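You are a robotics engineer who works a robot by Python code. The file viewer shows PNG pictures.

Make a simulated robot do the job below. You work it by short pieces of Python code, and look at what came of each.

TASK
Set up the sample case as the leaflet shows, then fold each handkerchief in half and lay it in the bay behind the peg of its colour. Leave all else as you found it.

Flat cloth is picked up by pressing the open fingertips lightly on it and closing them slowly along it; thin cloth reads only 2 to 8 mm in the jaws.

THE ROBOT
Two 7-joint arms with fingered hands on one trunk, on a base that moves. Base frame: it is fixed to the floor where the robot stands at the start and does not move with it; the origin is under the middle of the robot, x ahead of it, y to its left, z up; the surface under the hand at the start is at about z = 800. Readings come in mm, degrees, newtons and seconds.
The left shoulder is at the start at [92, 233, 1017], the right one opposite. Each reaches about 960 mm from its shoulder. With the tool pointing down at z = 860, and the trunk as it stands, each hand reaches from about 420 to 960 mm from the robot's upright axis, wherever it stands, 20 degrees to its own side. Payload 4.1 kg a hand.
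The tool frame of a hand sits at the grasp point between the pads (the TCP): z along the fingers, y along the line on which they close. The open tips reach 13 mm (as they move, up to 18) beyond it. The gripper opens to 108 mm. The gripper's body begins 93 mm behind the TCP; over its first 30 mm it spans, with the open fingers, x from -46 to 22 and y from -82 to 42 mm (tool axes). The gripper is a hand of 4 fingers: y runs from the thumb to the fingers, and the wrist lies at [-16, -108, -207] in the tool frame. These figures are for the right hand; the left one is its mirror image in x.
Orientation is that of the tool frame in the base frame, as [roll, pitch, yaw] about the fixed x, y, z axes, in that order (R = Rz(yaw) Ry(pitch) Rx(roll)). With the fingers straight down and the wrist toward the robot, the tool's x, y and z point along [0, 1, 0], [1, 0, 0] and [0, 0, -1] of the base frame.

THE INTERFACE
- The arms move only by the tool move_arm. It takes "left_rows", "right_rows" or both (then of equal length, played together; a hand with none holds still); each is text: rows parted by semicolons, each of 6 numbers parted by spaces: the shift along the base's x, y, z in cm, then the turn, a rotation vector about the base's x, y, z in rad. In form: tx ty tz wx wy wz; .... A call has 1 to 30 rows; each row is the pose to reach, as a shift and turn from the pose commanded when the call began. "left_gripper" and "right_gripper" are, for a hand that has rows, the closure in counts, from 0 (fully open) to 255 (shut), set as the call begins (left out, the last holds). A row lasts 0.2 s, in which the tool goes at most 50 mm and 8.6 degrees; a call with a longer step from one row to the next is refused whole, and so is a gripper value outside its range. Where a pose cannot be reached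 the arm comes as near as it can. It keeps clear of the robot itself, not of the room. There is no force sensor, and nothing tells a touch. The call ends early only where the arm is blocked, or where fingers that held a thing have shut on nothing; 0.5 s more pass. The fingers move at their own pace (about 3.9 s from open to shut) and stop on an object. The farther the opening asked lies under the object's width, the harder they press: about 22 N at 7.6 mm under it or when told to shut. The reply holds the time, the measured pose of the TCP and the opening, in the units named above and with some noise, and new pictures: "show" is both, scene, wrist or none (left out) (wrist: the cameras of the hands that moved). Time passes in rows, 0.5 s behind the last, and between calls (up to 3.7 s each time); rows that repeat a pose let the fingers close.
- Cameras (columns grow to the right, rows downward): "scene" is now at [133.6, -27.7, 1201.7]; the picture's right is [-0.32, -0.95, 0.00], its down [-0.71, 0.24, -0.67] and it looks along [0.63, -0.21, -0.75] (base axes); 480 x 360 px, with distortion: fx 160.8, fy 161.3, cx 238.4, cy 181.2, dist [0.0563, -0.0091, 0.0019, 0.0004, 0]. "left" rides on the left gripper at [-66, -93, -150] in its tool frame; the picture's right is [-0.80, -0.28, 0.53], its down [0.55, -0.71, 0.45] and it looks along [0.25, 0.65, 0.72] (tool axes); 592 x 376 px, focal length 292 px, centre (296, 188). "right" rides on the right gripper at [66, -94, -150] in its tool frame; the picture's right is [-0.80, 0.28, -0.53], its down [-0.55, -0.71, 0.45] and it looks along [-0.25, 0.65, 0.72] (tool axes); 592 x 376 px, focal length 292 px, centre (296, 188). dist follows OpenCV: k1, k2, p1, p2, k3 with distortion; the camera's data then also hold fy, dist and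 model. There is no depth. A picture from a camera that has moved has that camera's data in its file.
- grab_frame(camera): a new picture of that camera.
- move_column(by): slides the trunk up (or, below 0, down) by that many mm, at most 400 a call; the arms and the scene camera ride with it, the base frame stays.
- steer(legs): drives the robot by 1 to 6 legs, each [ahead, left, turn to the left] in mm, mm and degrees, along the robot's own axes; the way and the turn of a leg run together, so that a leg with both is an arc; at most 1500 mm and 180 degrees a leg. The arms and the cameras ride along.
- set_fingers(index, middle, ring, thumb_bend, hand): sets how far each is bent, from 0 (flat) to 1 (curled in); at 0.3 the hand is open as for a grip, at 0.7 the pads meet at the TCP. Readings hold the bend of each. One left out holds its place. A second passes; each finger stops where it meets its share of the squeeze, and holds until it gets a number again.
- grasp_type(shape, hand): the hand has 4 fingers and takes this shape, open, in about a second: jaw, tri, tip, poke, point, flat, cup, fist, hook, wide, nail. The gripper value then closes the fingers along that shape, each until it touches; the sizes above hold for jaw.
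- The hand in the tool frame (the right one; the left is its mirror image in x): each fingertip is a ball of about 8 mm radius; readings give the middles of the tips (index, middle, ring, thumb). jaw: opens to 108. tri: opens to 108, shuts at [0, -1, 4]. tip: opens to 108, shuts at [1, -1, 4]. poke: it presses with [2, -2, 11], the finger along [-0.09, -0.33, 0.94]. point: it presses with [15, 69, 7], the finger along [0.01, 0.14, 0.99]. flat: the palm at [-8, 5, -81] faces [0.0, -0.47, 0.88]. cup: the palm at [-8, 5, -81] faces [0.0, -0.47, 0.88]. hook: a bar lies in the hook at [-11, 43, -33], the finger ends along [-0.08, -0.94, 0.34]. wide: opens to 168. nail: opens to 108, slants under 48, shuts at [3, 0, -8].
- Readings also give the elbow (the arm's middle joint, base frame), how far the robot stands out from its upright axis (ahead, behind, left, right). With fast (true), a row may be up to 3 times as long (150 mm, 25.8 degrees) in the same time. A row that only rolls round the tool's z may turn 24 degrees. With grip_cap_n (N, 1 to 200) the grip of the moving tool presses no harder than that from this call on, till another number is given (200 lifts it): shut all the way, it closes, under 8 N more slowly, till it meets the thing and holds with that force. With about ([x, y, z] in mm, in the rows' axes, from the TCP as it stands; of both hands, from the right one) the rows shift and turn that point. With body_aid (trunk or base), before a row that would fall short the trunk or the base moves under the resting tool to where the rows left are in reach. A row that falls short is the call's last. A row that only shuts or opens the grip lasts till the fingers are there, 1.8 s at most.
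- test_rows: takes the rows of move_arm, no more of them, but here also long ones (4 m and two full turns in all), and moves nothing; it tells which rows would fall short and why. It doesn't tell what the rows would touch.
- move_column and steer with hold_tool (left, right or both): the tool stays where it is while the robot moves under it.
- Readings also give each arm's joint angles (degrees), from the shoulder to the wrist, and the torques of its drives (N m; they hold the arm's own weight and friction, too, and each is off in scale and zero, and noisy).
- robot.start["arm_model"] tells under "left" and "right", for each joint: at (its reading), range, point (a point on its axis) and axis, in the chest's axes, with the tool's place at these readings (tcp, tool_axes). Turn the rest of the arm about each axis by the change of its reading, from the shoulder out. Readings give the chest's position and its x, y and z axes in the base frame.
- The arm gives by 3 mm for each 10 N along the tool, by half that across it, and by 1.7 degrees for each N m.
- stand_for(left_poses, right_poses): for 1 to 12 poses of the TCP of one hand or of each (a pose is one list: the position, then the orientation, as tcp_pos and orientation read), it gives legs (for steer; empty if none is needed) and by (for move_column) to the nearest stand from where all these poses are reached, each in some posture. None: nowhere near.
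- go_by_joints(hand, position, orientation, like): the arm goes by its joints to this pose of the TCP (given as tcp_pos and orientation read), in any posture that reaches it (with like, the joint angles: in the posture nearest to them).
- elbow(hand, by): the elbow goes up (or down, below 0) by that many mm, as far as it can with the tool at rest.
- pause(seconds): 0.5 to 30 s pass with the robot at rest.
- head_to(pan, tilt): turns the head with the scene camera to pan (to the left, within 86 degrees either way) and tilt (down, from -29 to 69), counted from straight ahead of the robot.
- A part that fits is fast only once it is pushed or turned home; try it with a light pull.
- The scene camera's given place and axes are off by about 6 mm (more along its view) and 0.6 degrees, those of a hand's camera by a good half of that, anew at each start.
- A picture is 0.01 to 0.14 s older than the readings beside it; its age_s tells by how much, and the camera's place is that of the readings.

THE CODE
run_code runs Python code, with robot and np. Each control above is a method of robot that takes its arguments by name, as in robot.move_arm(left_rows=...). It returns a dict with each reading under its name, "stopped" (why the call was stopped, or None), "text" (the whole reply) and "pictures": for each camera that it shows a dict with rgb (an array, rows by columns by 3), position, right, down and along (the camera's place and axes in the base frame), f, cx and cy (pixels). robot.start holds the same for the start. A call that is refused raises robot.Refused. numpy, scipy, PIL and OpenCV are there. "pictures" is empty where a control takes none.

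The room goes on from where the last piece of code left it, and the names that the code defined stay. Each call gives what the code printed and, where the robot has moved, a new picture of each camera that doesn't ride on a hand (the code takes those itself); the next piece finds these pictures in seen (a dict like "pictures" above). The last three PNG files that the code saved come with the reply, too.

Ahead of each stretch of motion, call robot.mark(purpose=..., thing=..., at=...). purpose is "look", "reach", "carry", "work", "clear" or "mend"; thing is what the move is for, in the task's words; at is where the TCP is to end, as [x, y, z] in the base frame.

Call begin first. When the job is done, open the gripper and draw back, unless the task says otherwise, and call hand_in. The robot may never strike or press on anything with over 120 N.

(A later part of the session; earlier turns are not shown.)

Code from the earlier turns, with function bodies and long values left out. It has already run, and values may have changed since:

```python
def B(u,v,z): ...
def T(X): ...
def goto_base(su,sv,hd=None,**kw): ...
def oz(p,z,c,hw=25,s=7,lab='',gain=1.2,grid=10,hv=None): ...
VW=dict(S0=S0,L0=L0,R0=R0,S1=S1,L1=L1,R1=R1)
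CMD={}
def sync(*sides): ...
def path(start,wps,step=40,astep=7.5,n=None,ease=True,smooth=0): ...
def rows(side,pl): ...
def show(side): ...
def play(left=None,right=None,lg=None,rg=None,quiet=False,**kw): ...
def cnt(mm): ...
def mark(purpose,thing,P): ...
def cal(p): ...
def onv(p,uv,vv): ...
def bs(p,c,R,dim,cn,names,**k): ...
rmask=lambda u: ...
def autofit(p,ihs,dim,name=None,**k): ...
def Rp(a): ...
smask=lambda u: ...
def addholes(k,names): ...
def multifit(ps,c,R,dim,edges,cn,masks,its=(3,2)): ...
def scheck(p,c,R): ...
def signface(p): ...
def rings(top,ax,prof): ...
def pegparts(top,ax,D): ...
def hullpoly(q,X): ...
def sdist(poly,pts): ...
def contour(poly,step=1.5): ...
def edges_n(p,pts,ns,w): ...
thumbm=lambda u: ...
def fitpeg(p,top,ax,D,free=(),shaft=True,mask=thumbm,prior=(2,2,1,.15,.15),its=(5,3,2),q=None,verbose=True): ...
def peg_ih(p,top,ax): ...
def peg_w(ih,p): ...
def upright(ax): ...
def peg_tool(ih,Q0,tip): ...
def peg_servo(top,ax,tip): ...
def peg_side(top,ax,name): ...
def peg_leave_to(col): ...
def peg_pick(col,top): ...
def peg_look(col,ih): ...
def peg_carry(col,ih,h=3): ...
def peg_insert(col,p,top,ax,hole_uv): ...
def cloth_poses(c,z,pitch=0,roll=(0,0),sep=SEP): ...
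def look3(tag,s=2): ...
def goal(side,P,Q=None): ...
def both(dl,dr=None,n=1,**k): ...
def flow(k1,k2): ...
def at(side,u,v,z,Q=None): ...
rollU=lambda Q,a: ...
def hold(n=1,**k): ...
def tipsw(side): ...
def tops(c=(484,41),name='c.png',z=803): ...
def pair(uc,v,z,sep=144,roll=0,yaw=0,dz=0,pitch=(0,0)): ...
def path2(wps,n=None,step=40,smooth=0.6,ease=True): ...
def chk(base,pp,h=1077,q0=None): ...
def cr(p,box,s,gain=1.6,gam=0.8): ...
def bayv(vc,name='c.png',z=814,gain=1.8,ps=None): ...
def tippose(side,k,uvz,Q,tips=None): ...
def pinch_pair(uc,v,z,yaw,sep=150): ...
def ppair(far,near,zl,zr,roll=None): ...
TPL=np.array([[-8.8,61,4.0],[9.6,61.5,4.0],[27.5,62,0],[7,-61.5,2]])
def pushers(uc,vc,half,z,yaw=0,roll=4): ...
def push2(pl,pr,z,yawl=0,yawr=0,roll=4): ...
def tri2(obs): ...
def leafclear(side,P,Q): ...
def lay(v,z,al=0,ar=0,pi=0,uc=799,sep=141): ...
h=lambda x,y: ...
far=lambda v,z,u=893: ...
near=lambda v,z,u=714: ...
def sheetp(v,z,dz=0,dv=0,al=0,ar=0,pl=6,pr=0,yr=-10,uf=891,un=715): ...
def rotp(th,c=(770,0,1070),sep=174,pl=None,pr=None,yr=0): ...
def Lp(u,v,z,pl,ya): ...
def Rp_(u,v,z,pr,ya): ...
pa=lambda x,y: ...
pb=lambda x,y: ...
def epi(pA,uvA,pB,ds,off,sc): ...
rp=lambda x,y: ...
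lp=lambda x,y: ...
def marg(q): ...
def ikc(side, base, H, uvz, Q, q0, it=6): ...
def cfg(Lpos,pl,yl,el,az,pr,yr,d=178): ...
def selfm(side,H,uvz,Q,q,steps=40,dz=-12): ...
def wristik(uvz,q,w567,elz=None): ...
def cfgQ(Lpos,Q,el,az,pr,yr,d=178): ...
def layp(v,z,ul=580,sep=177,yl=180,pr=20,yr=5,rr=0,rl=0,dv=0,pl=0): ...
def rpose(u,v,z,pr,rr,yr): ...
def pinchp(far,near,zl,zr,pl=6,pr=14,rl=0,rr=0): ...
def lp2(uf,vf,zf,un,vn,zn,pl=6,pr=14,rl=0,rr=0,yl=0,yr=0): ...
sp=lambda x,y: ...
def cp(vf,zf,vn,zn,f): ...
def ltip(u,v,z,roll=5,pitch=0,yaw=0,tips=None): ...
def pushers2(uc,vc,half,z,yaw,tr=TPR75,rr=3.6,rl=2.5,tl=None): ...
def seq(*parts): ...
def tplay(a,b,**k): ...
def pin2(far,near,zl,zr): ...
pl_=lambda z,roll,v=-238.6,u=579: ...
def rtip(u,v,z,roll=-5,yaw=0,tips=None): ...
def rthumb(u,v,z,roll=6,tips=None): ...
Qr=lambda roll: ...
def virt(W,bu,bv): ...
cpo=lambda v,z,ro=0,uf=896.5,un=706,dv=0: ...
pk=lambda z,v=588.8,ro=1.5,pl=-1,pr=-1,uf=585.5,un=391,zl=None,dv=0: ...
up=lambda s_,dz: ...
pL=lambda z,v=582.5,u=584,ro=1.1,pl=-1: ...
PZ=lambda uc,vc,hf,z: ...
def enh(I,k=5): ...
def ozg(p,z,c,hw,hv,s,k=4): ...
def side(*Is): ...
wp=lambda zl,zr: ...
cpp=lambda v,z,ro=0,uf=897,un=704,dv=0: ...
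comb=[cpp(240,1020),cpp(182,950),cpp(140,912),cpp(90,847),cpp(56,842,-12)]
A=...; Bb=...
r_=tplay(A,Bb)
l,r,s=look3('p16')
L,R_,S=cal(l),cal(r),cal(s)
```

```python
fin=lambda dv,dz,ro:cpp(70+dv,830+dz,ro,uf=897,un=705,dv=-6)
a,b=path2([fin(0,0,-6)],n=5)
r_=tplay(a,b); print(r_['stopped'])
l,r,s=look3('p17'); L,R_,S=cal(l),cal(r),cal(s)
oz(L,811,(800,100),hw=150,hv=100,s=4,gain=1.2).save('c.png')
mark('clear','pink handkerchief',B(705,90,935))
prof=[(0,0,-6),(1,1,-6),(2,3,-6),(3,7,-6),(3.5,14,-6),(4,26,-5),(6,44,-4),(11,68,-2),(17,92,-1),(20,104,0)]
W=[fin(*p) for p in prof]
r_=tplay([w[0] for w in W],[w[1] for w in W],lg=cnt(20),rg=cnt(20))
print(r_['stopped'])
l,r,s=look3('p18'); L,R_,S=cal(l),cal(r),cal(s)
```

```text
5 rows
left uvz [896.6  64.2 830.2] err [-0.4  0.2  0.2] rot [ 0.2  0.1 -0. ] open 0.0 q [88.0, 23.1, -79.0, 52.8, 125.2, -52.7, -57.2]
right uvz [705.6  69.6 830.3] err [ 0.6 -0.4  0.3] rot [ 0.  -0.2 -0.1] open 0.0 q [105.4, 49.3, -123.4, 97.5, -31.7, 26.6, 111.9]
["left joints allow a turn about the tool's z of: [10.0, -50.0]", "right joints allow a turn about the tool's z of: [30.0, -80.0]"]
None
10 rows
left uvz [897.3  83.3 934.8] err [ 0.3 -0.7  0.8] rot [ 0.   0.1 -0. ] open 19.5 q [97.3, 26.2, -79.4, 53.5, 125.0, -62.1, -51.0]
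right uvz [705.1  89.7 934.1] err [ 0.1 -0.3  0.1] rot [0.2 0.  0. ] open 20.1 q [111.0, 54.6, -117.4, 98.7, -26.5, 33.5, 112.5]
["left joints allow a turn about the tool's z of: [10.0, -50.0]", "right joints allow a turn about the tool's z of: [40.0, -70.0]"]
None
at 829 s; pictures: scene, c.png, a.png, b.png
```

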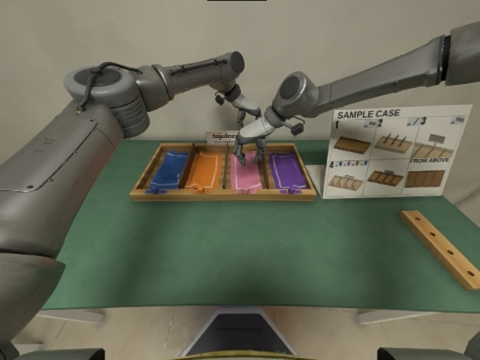

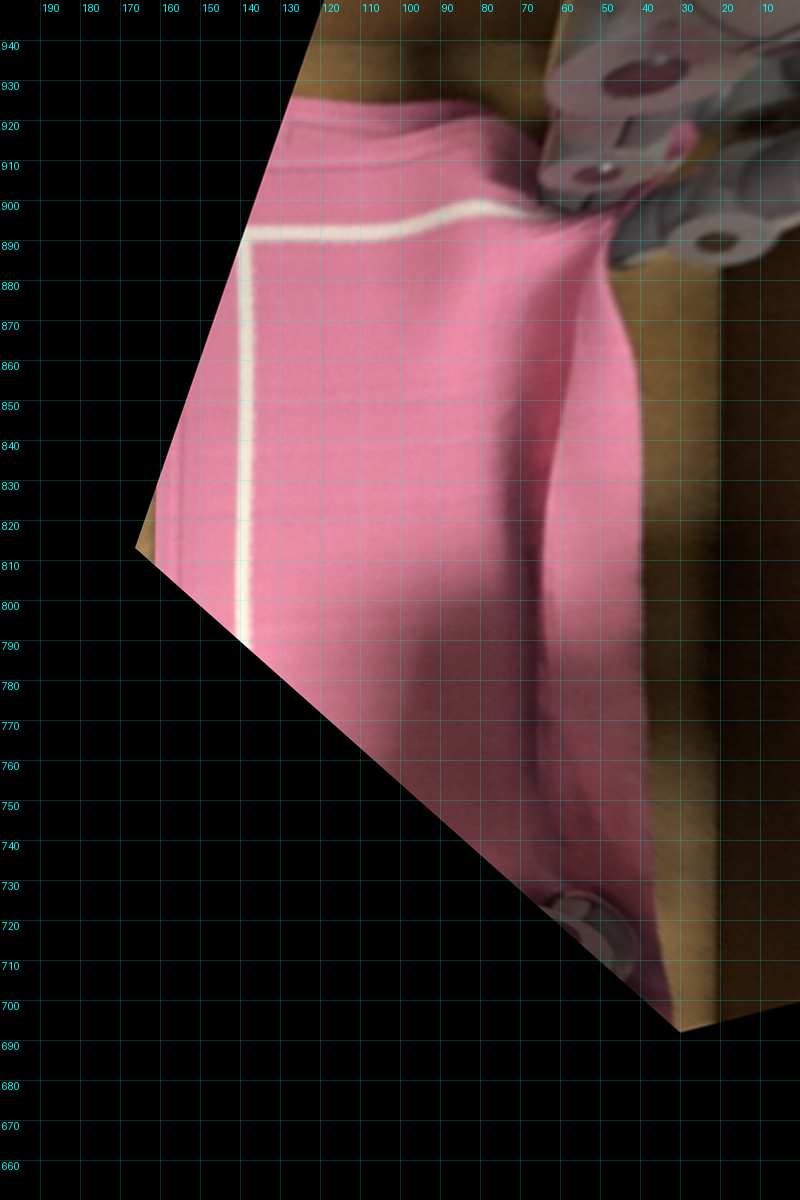

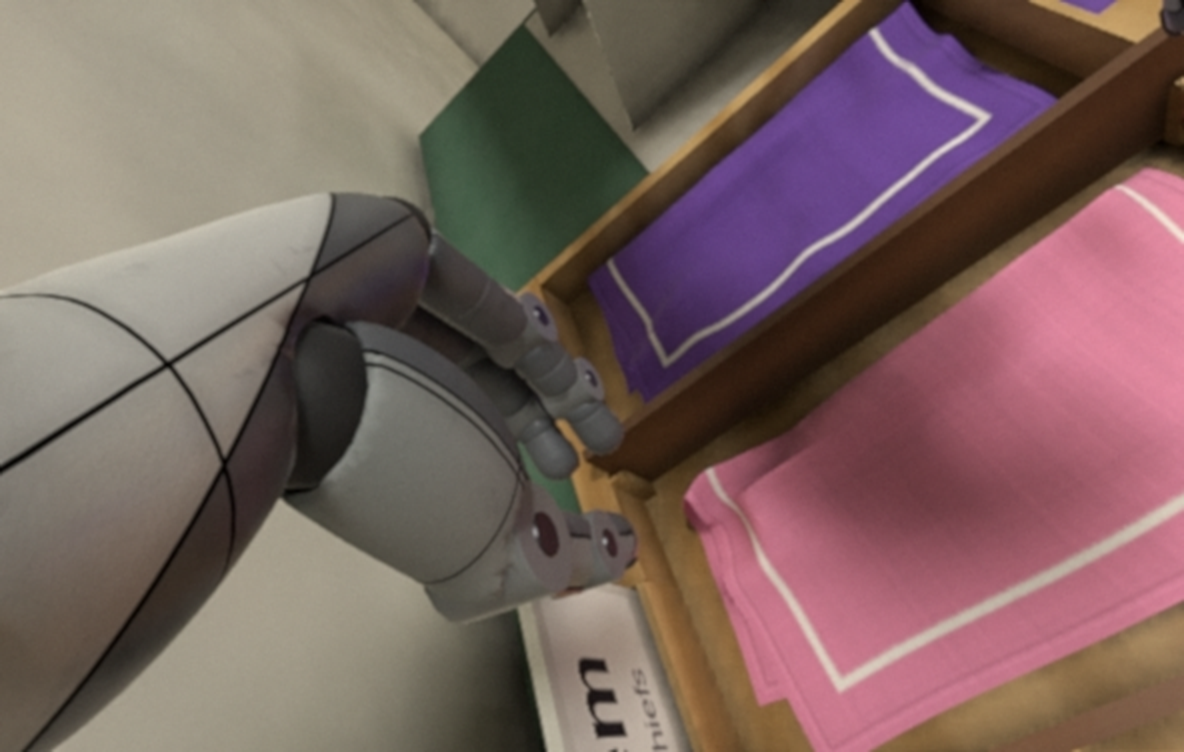

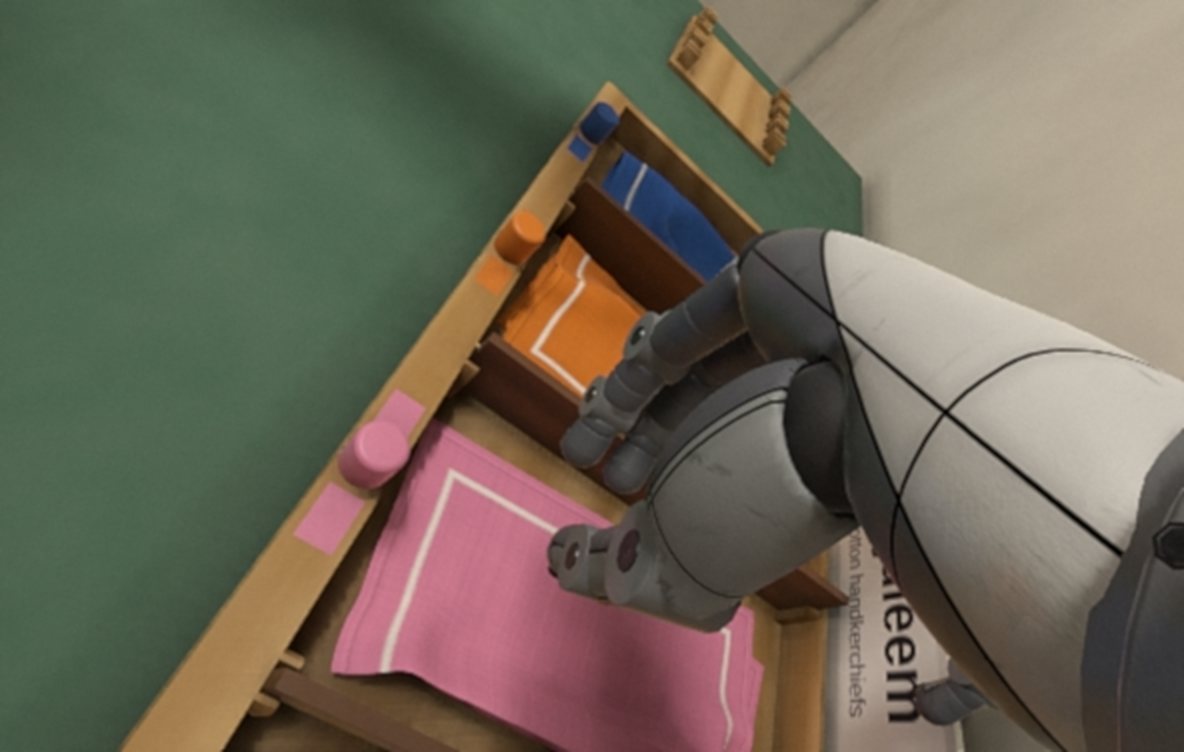

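```python
side(oz(L,810,(800,100),hw=150,hv=90,s=4,gain=1.15),oz(R_,810,(800,100),hw=150,hv=90,s=4,gain=1.2)).save('a.png')
cr(l,(320,210,460,376),6,1.15).save('b.png')
cr(s,(125,120,325,210),7,1.2).save('c.png')
```

```text
at 829 s; pictures: a.png, b.png, c.png
```

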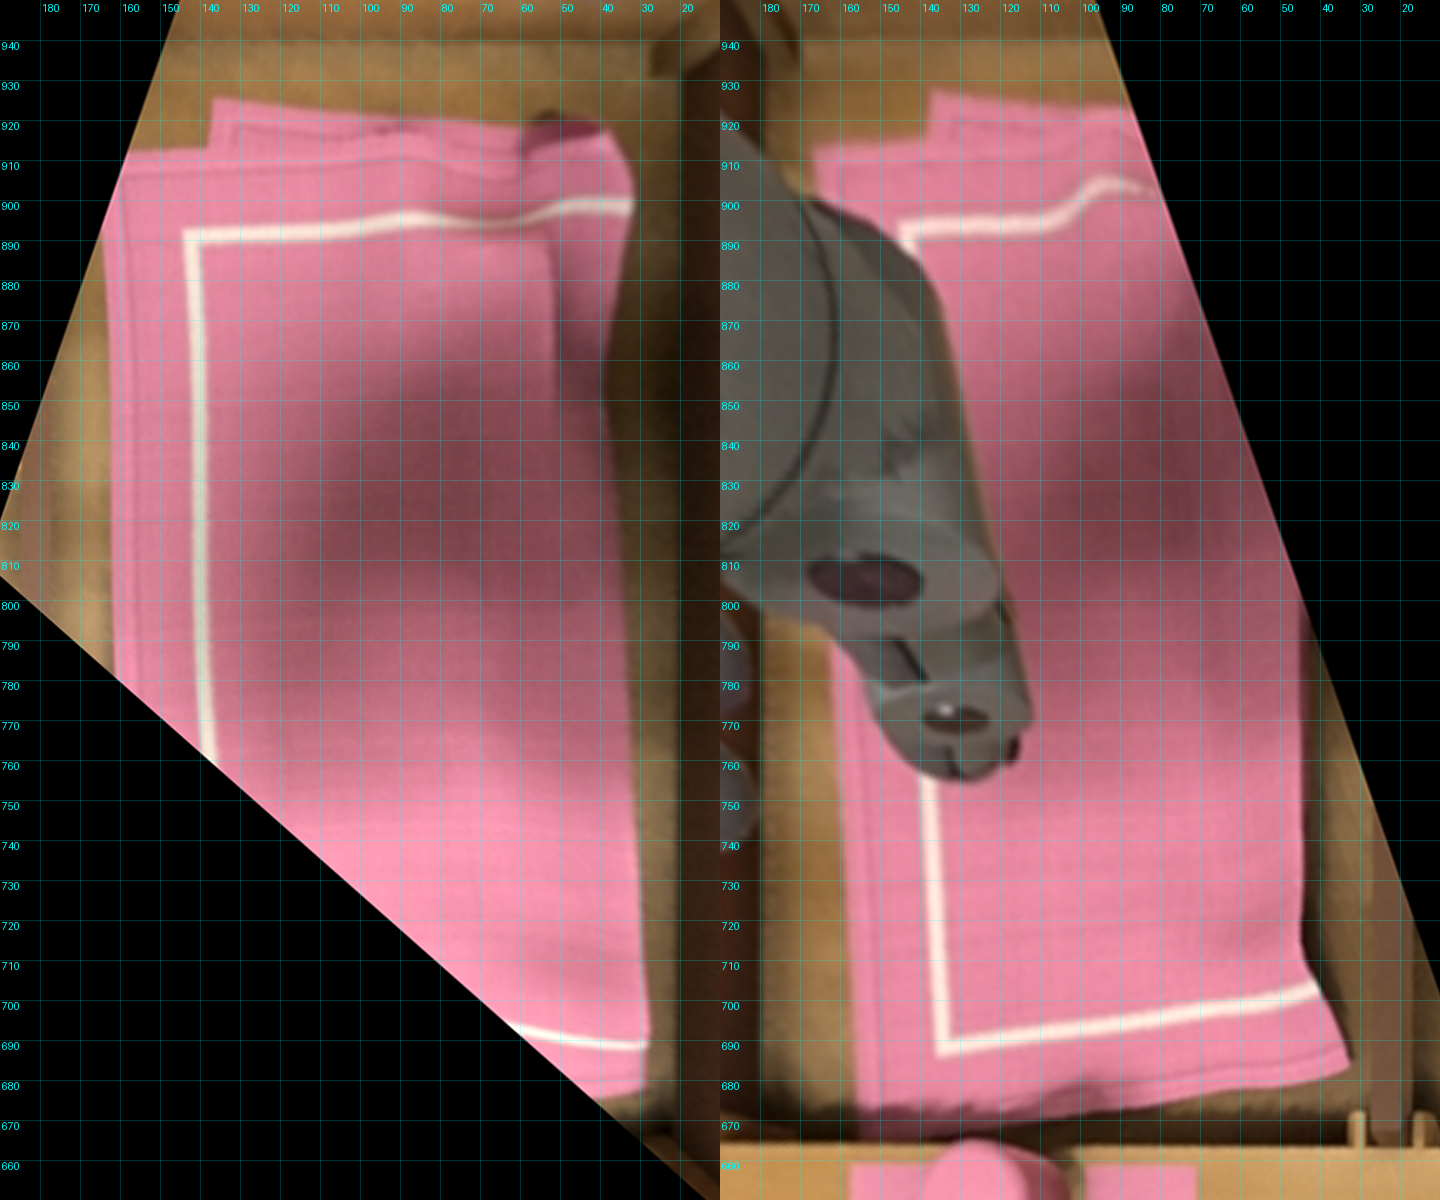

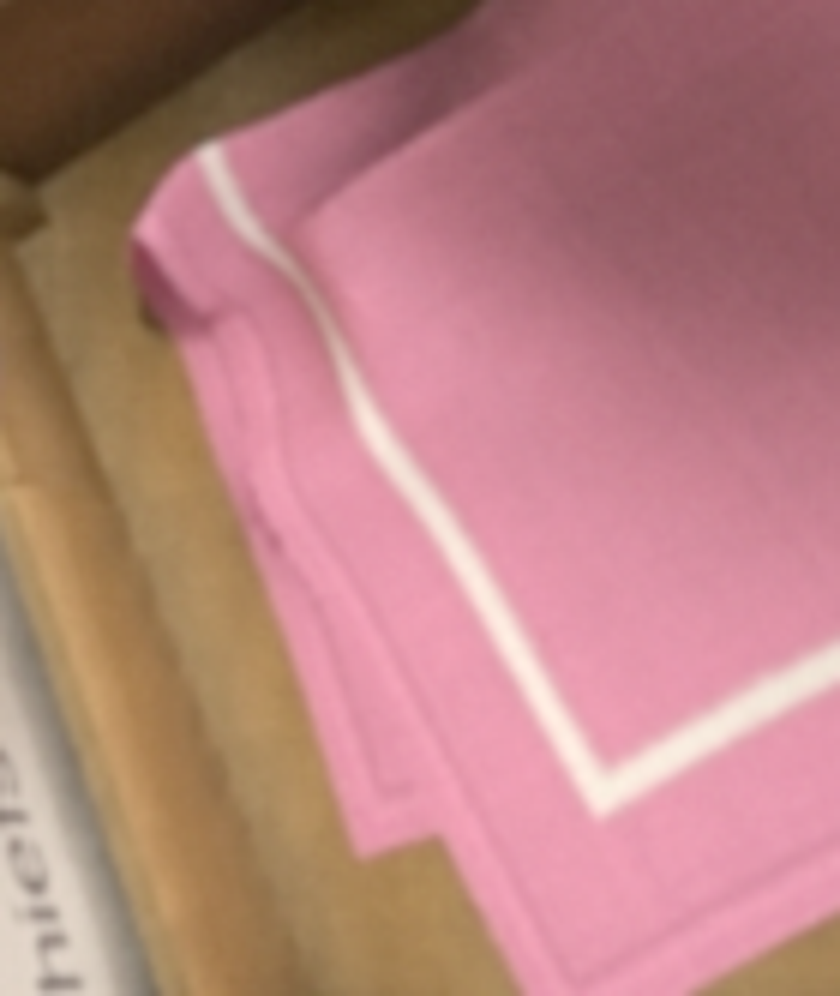

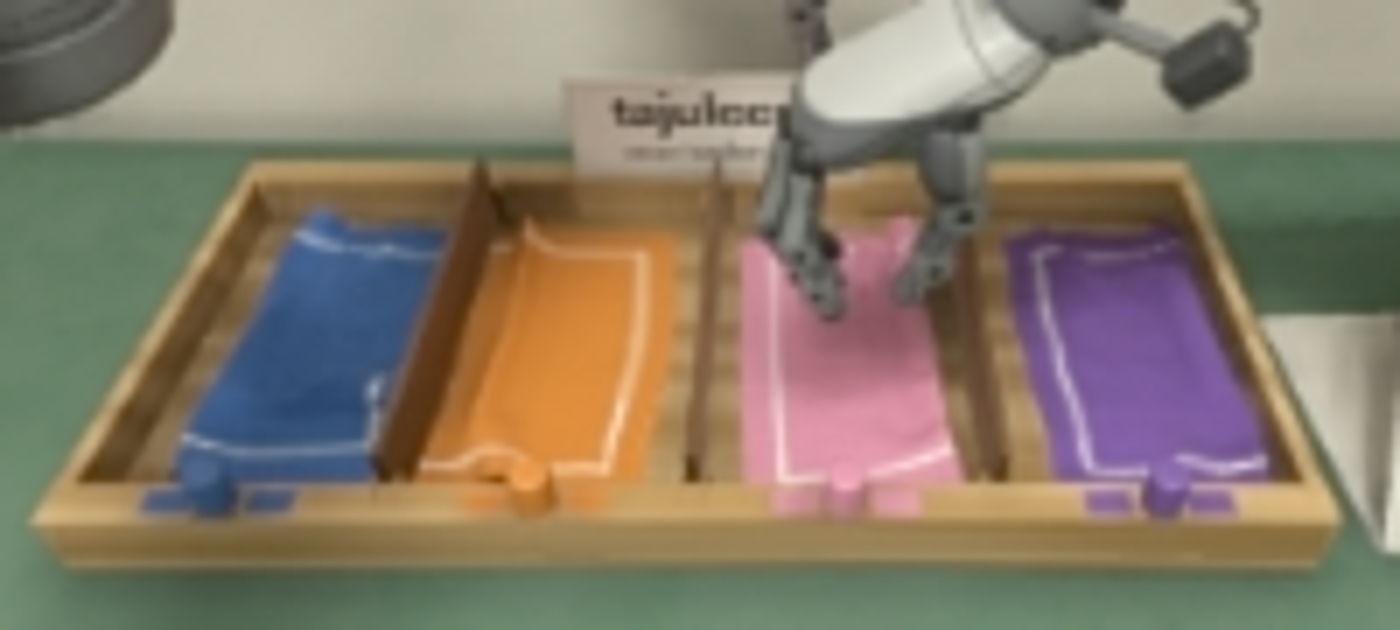

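```python
lt=lambda u,v,z:ltip(u,v,z,roll=7,pitch=5)
P,Q=lt(884,158,815.3)
print(T(P),[T(P+Q@np.array(t)).round(1) for t in TPL])
mark('mend','pink handkerchief',P)
a=path(CMD['left'],[lt(884,130,915),lt(884,157,885)],n=14,smooth=0.3)
a+=path(a[-1],[lt(884,158,826)],n=5)
tst=robot.test_rows(left_rows=rows('left',a+[lt(890,140,815.3)]))['text']; print(tst[:200])
if tst.startswith('every'):
    r_=play(left=a,lg=0)
    print(r_['stopped'],tipsw('left'))
l,r,s=look3('p19'); L,R_,S=cal(l),cal(r),cal(s)
cr(s,(185,120,285,200),11,1.2).save('c.png')
```

```text
[892.4 218.  827.5] [array([884. , 158. , 815.3]), array([902.3, 157.3, 816.8]), array([919.8, 156.1, 822.3]), array([899.6, 279.2, 833.6])]
every row is in reach
left fingertips at the last pose, as now bent (base frame): [[897.0, -147.0, 820.0], [914.0, -155.0, 822.0], [930.0, -162.0, 828.0], [918.0, -118.0, 827.0]]
left uvz [892.5 218.5 838.7] err [0.1 0.5 0.5] rot [-0.1  0.1  0.1] open 102.6 q [89.6, 37.6, -85.5, 64.7, 121.6, -58.7, -55.7]
["left joints allow a turn about the tool's z of: [30.0, -30.0]"]
None [[883.9 158.2 827.8]
 [903.6 158.3 828.7]
 [920.7 156.7 833.6]
 [899.4 278.6 844.7]]
at 834 s; pictures: scene, a.png, b.png, c.png
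```

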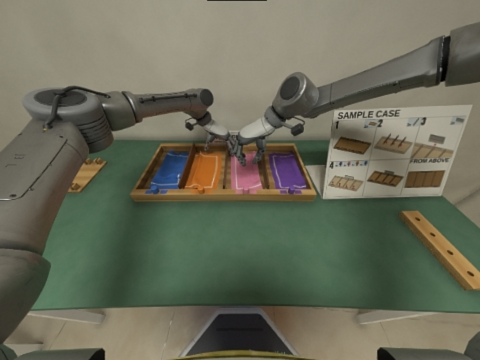

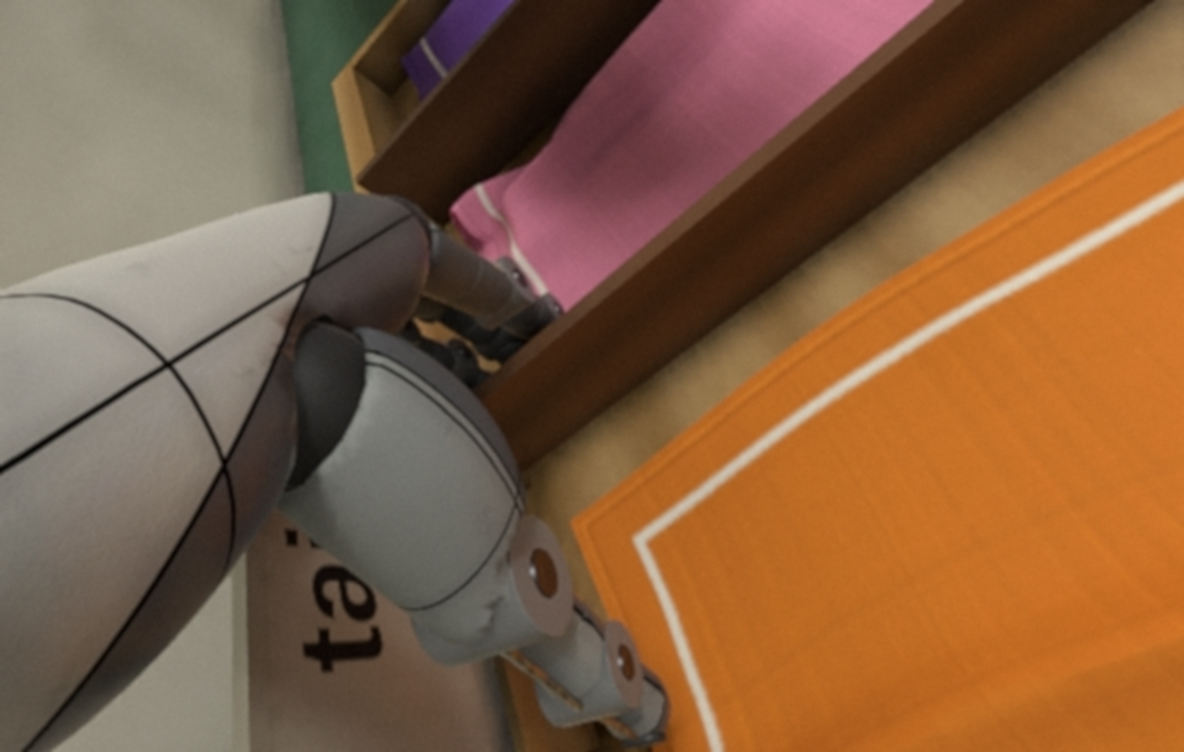

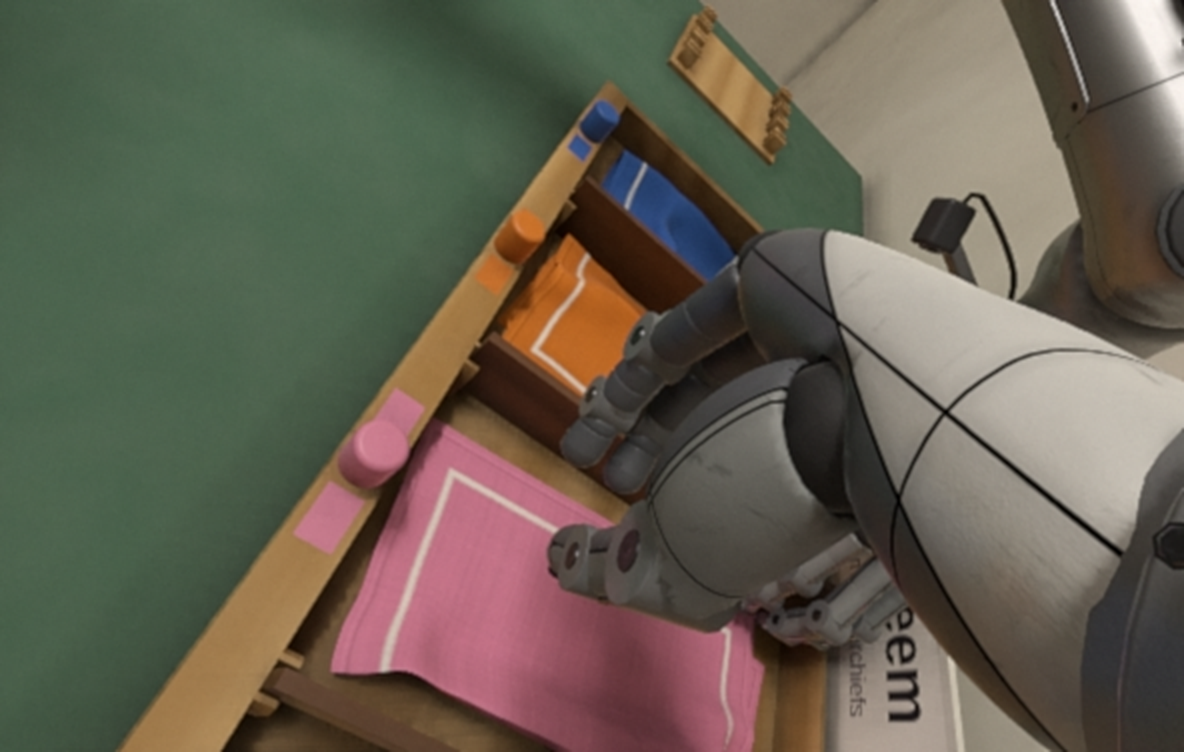

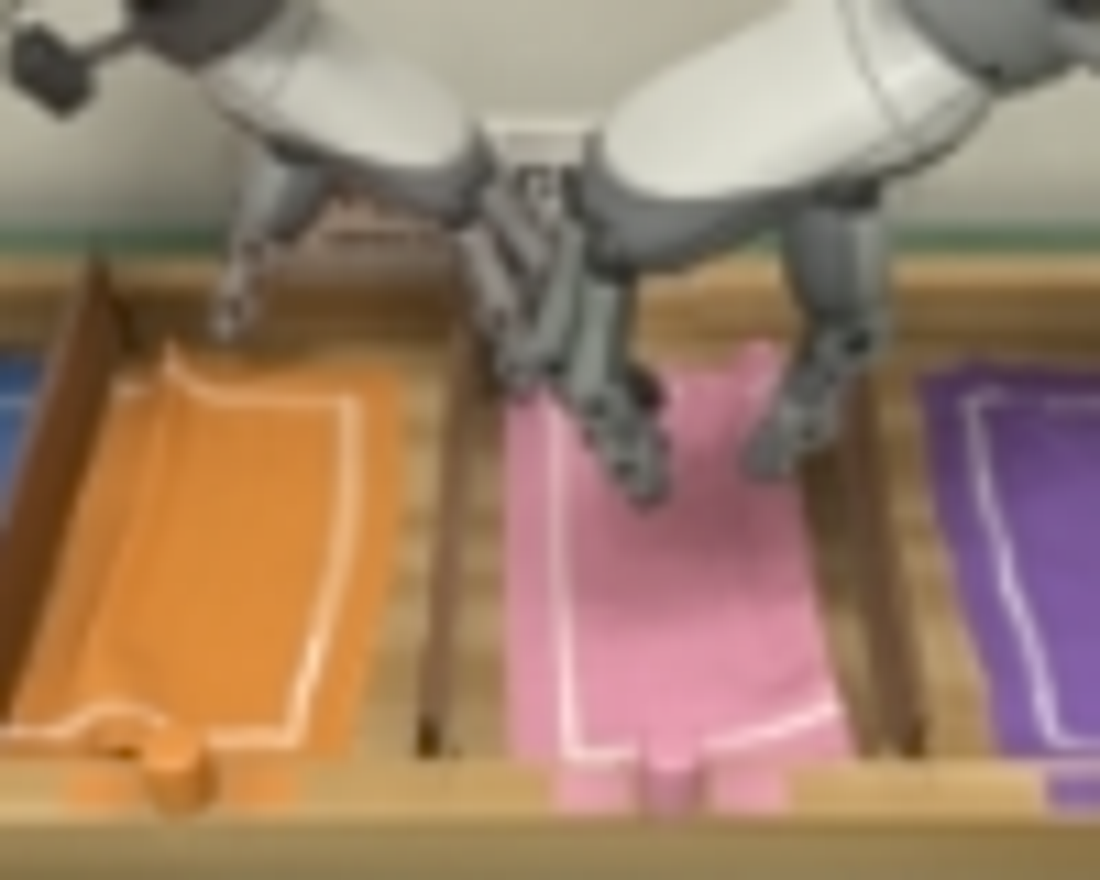

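```python
a=path(CMD['left'],[lt(884,158,814.3)],n=3,ease=False)
a+=path(a[-1],[lt(890,139,814.3)],n=7)
r_=play(left=a)
print(r_['stopped'],tipsw('left'))
mark('clear','pink handkerchief',lt(880,70,935)[0])
a=path(CMD['left'],[lt(890,139,822),lt(888,139,840),lt(884,135,885),lt(880,100,925),lt(878,70,935)],n=9,smooth=0.3)
r_=play(left=a)
l,r,s=look3('p20'); L,R_,S=cal(l),cal(r),cal(s)
side(oz(L,810,(800,100),hw=150,hv=90,s=4,gain=1.15),oz(R_,810,(800,100),hw=150,hv=90,s=4,gain=1.2)).save('c.png')
```

```text
left uvz [898.2 199.  828. ] err [-0.2  0.1  1.5] rot [-0.4  0.1  0.1] open 102.9 q [89.7, 34.2, -86.3, 60.9, 122.6, -58.2, -56.7]
["left joints allow a turn about the tool's z of: [20.0, -30.0]"]
None [[889.6 138.7 817.5]
 [908.3 137.6 816.9]
 [926.4 137.2 823.2]
 [905.2 259.2 833.7]]
left uvz [887.  130.1 947.4] err [0.6 0.1 0.2] rot [-0.1  0.1  0.1] open 102.6 q [100.2, 31.2, -84.2, 59.9, 124.4, -64.5, -48.1]
["left joints allow a turn about the tool's z of: [20.0, -100.0]"]
at 838 s; pictures: scene, a.png, b.png, c.png
```

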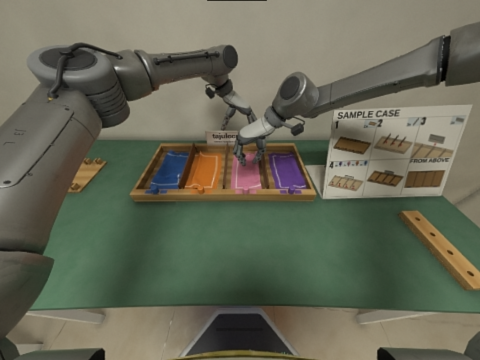

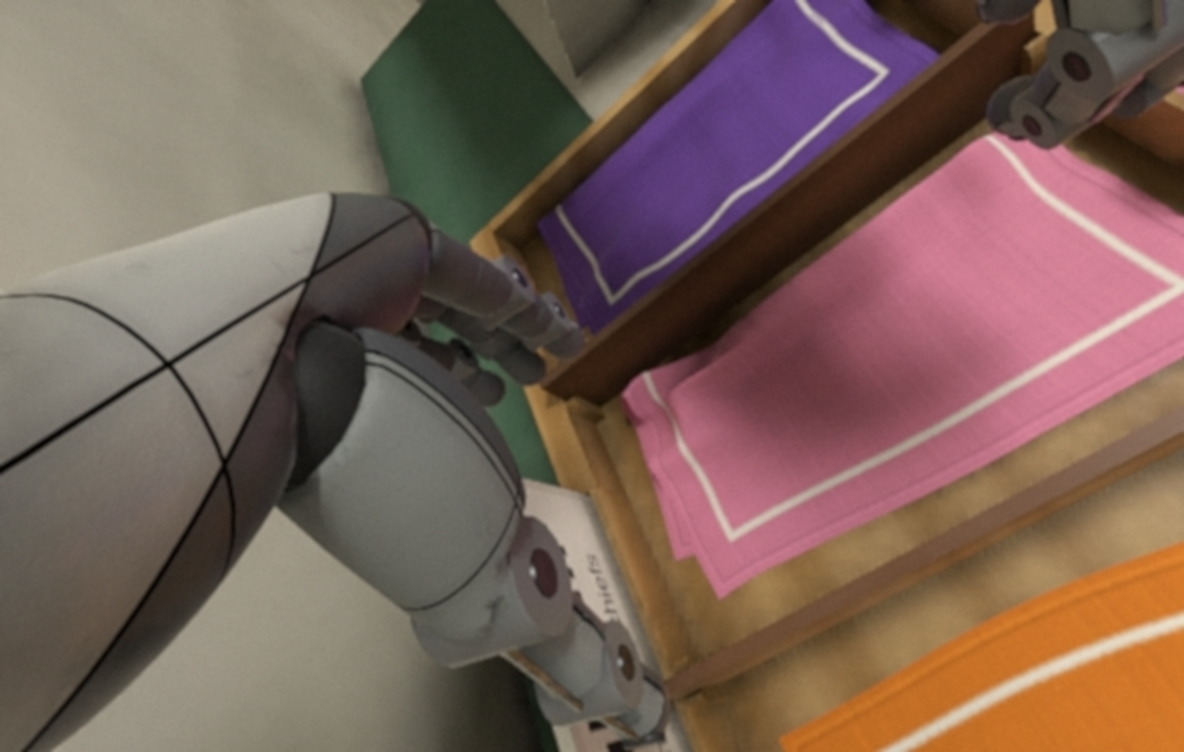

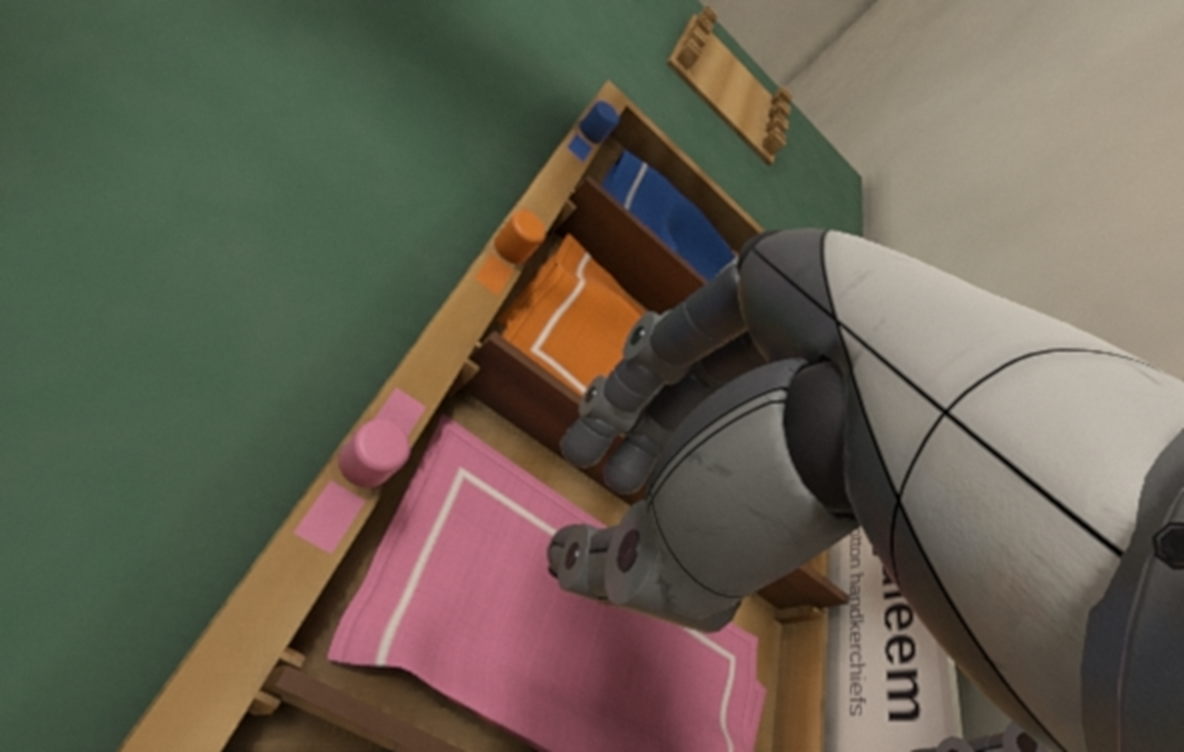

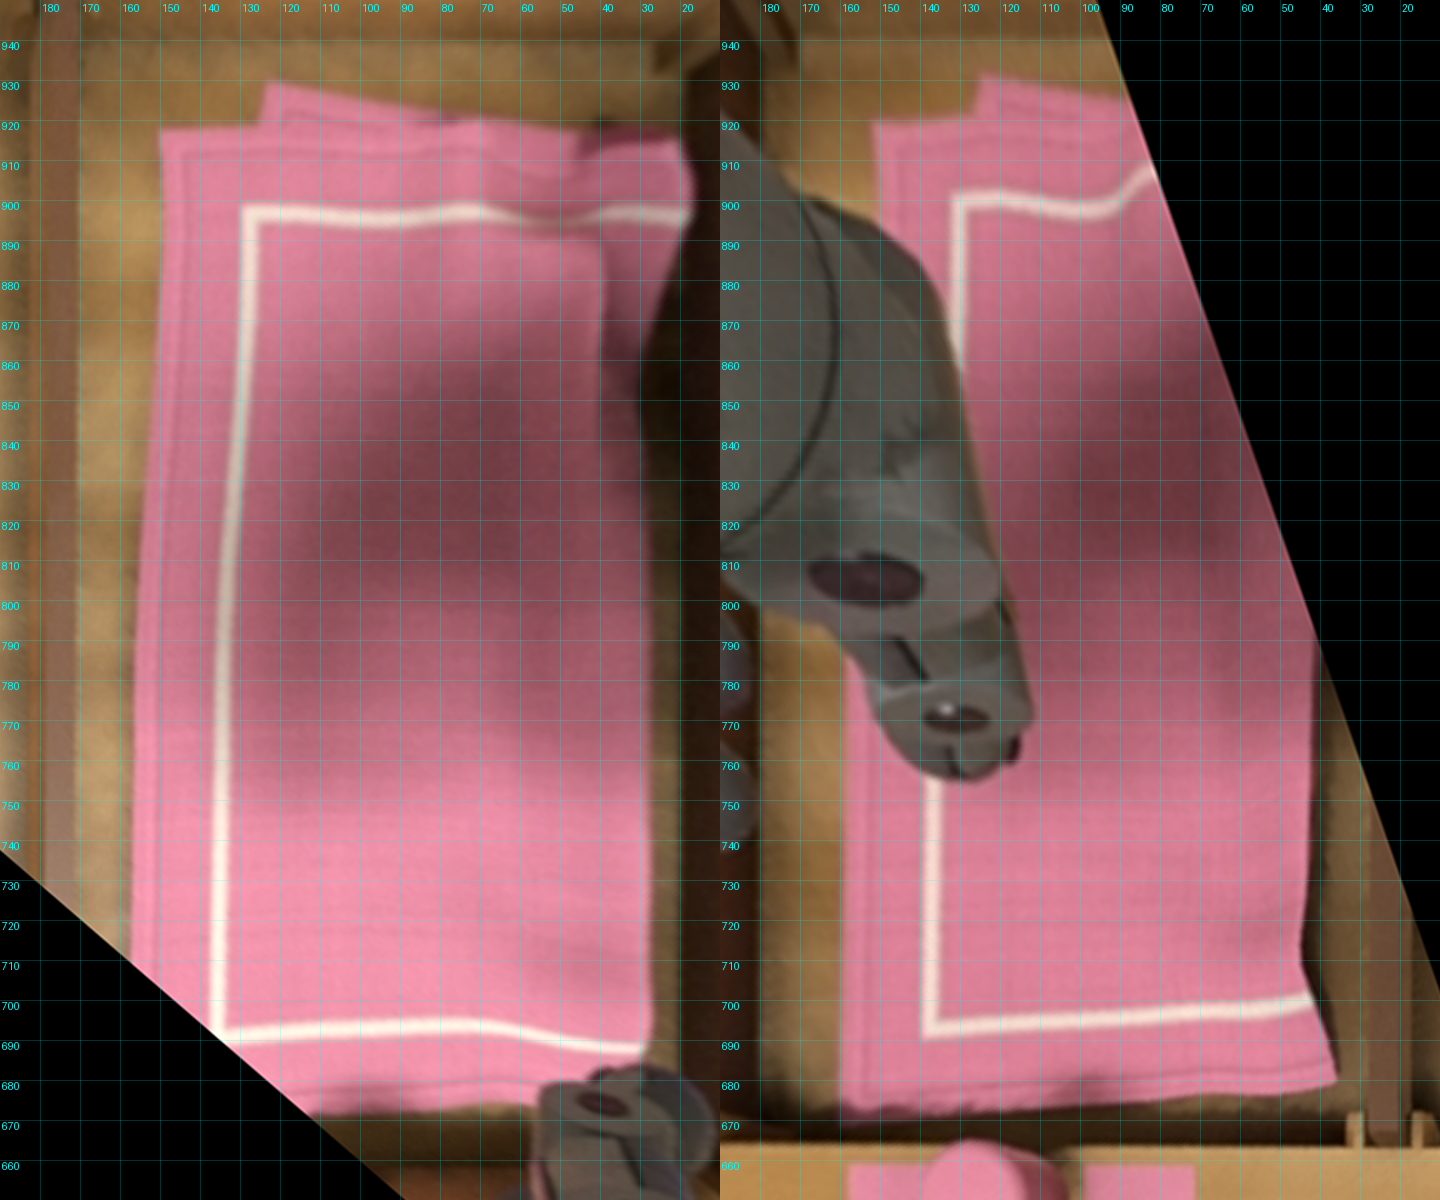

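```python
L18,L19=cal(VW['Lp18']),cal(VW['Lp19'])
cr(VW['Lp18'],(330,200,420,290),10,1.15).save('a.png'); cr(VW['Lp19'],(210,60,300,150),10,1.15).save('b.png'); cr(l,(300,155,390,245),10,1.15).save('c.png')
print(tri2([(L18,h(710,470)),(L19,h(478,186))]),tri2([(L18,h(684,498)),(L19,h(451,208))]),tri2([(L18,h(742,497)),(L19,h(502,203))]))
```

```text
(array([892.2,  44. , 830. ]), [array([ 0., -0.]), array([-0., -0.])]) (array([906.9,  52.7, 837.5]), [array([ 0.4, -0.3]), array([-0.4,  0.3])]) (array([885.7,  62.5, 826.4]), [array([-0.1,  0.1]), array([ 0.1, -0.1])])
at 838 s; pictures: a.png, b.png, c.png
```

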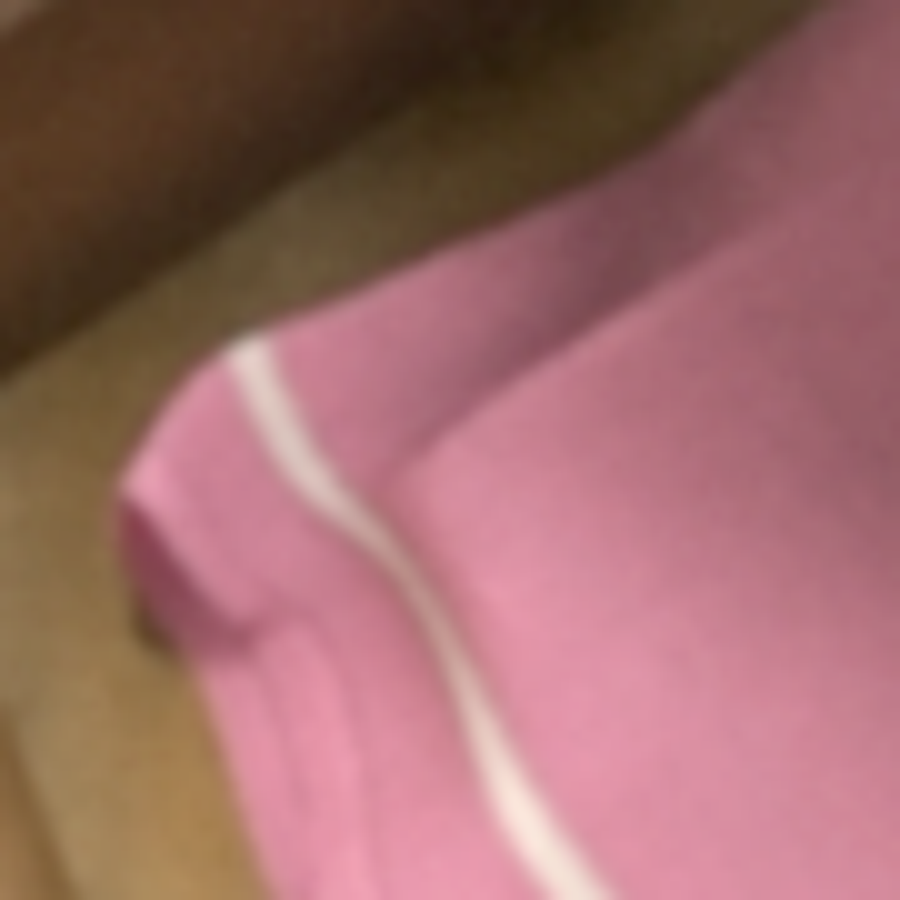

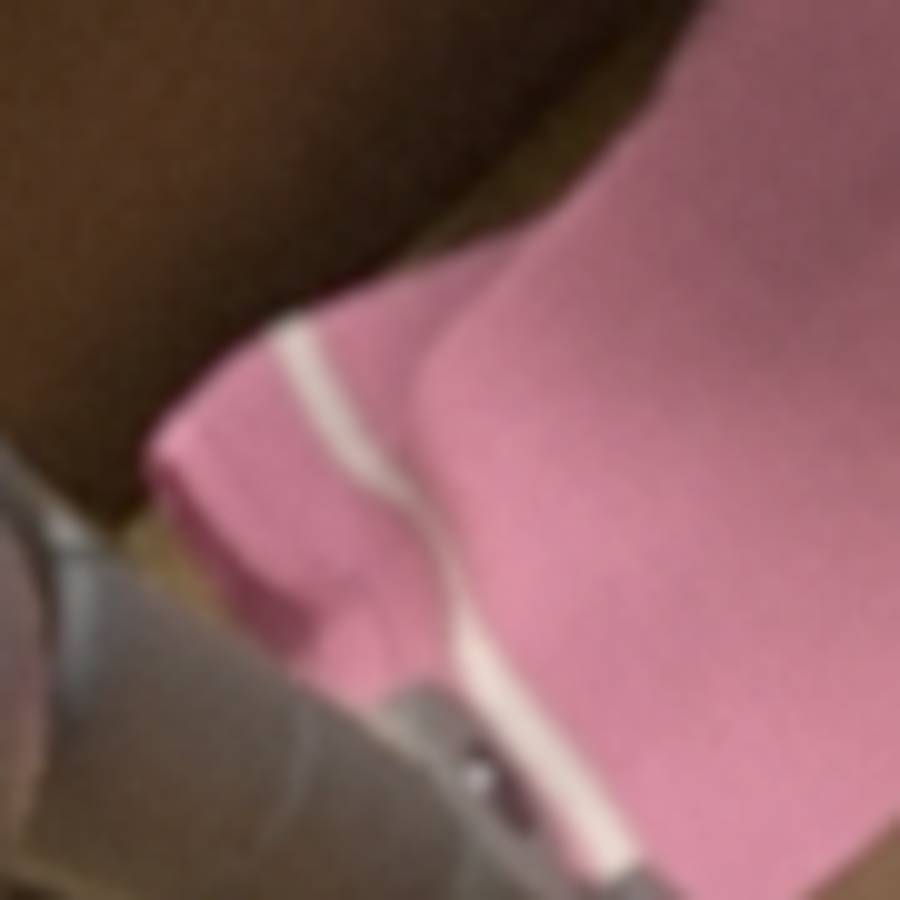

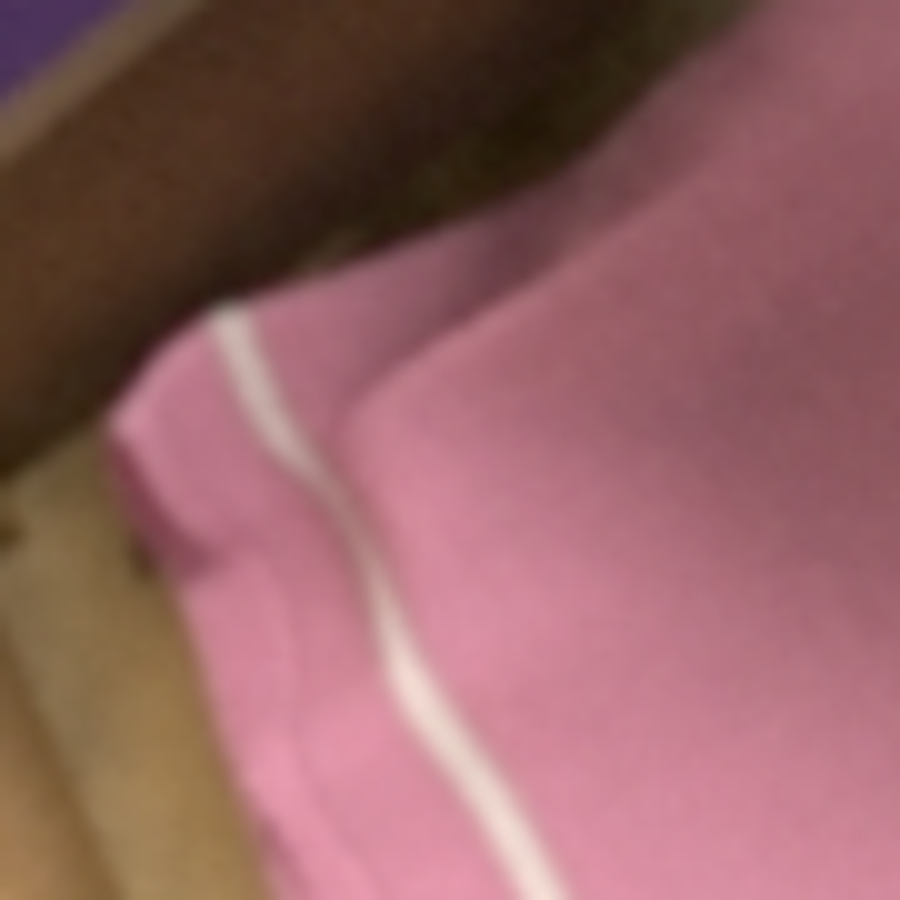

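```python
mark('mend','pink handkerchief',lt(889,116,814.3)[0])
a=path(CMD['left'],[lt(882,120,915),lt(885,143,875),lt(885,144,826)],n=8,smooth=0.4)
a+=path(a[-1],[lt(885,144,814.3)],n=3,ease=False)
a+=path(a[-1],[lt(889,116,814.3)],n=9)
a+=path(a[-1],[lt(889,116,822),lt(886,108,832)],n=3,ease=False)
tst=robot.test_rows(left_rows=rows('left',a))['text']; print(tst[:30])
r_=play(left=a)
print(r_['stopped'],tipsw('left'))
l,r,s=look3('p21'); L,R_,S=cal(l),cal(r),cal(s)
side(oz(L,810,(800,100),hw=150,hv=90,s=4,gain=1.15),oz(R_,810,(800,100),hw=150,hv=90,s=4,gain=1.2)).save('c.png')
```

```text
every row is in reach
left fin
left uvz [893.9 167.9 844.8] err [-0.5 -0.1  0.6] rot [-0.1  0.1  0.1] open 102.9 q [91.2, 32.4, -85.3, 61.8, 120.6, -58.5, -52.5]
["left joints allow a turn about the tool's z of: [20.0, -30.0]"]
None [[885.3 107.6 833.9]
 [903.8 106.4 835. ]
 [922.1 106.1 839.7]
 [900.8 228.  850.8]]
at 843 s; pictures: scene, a.png, b.png, c.png
```

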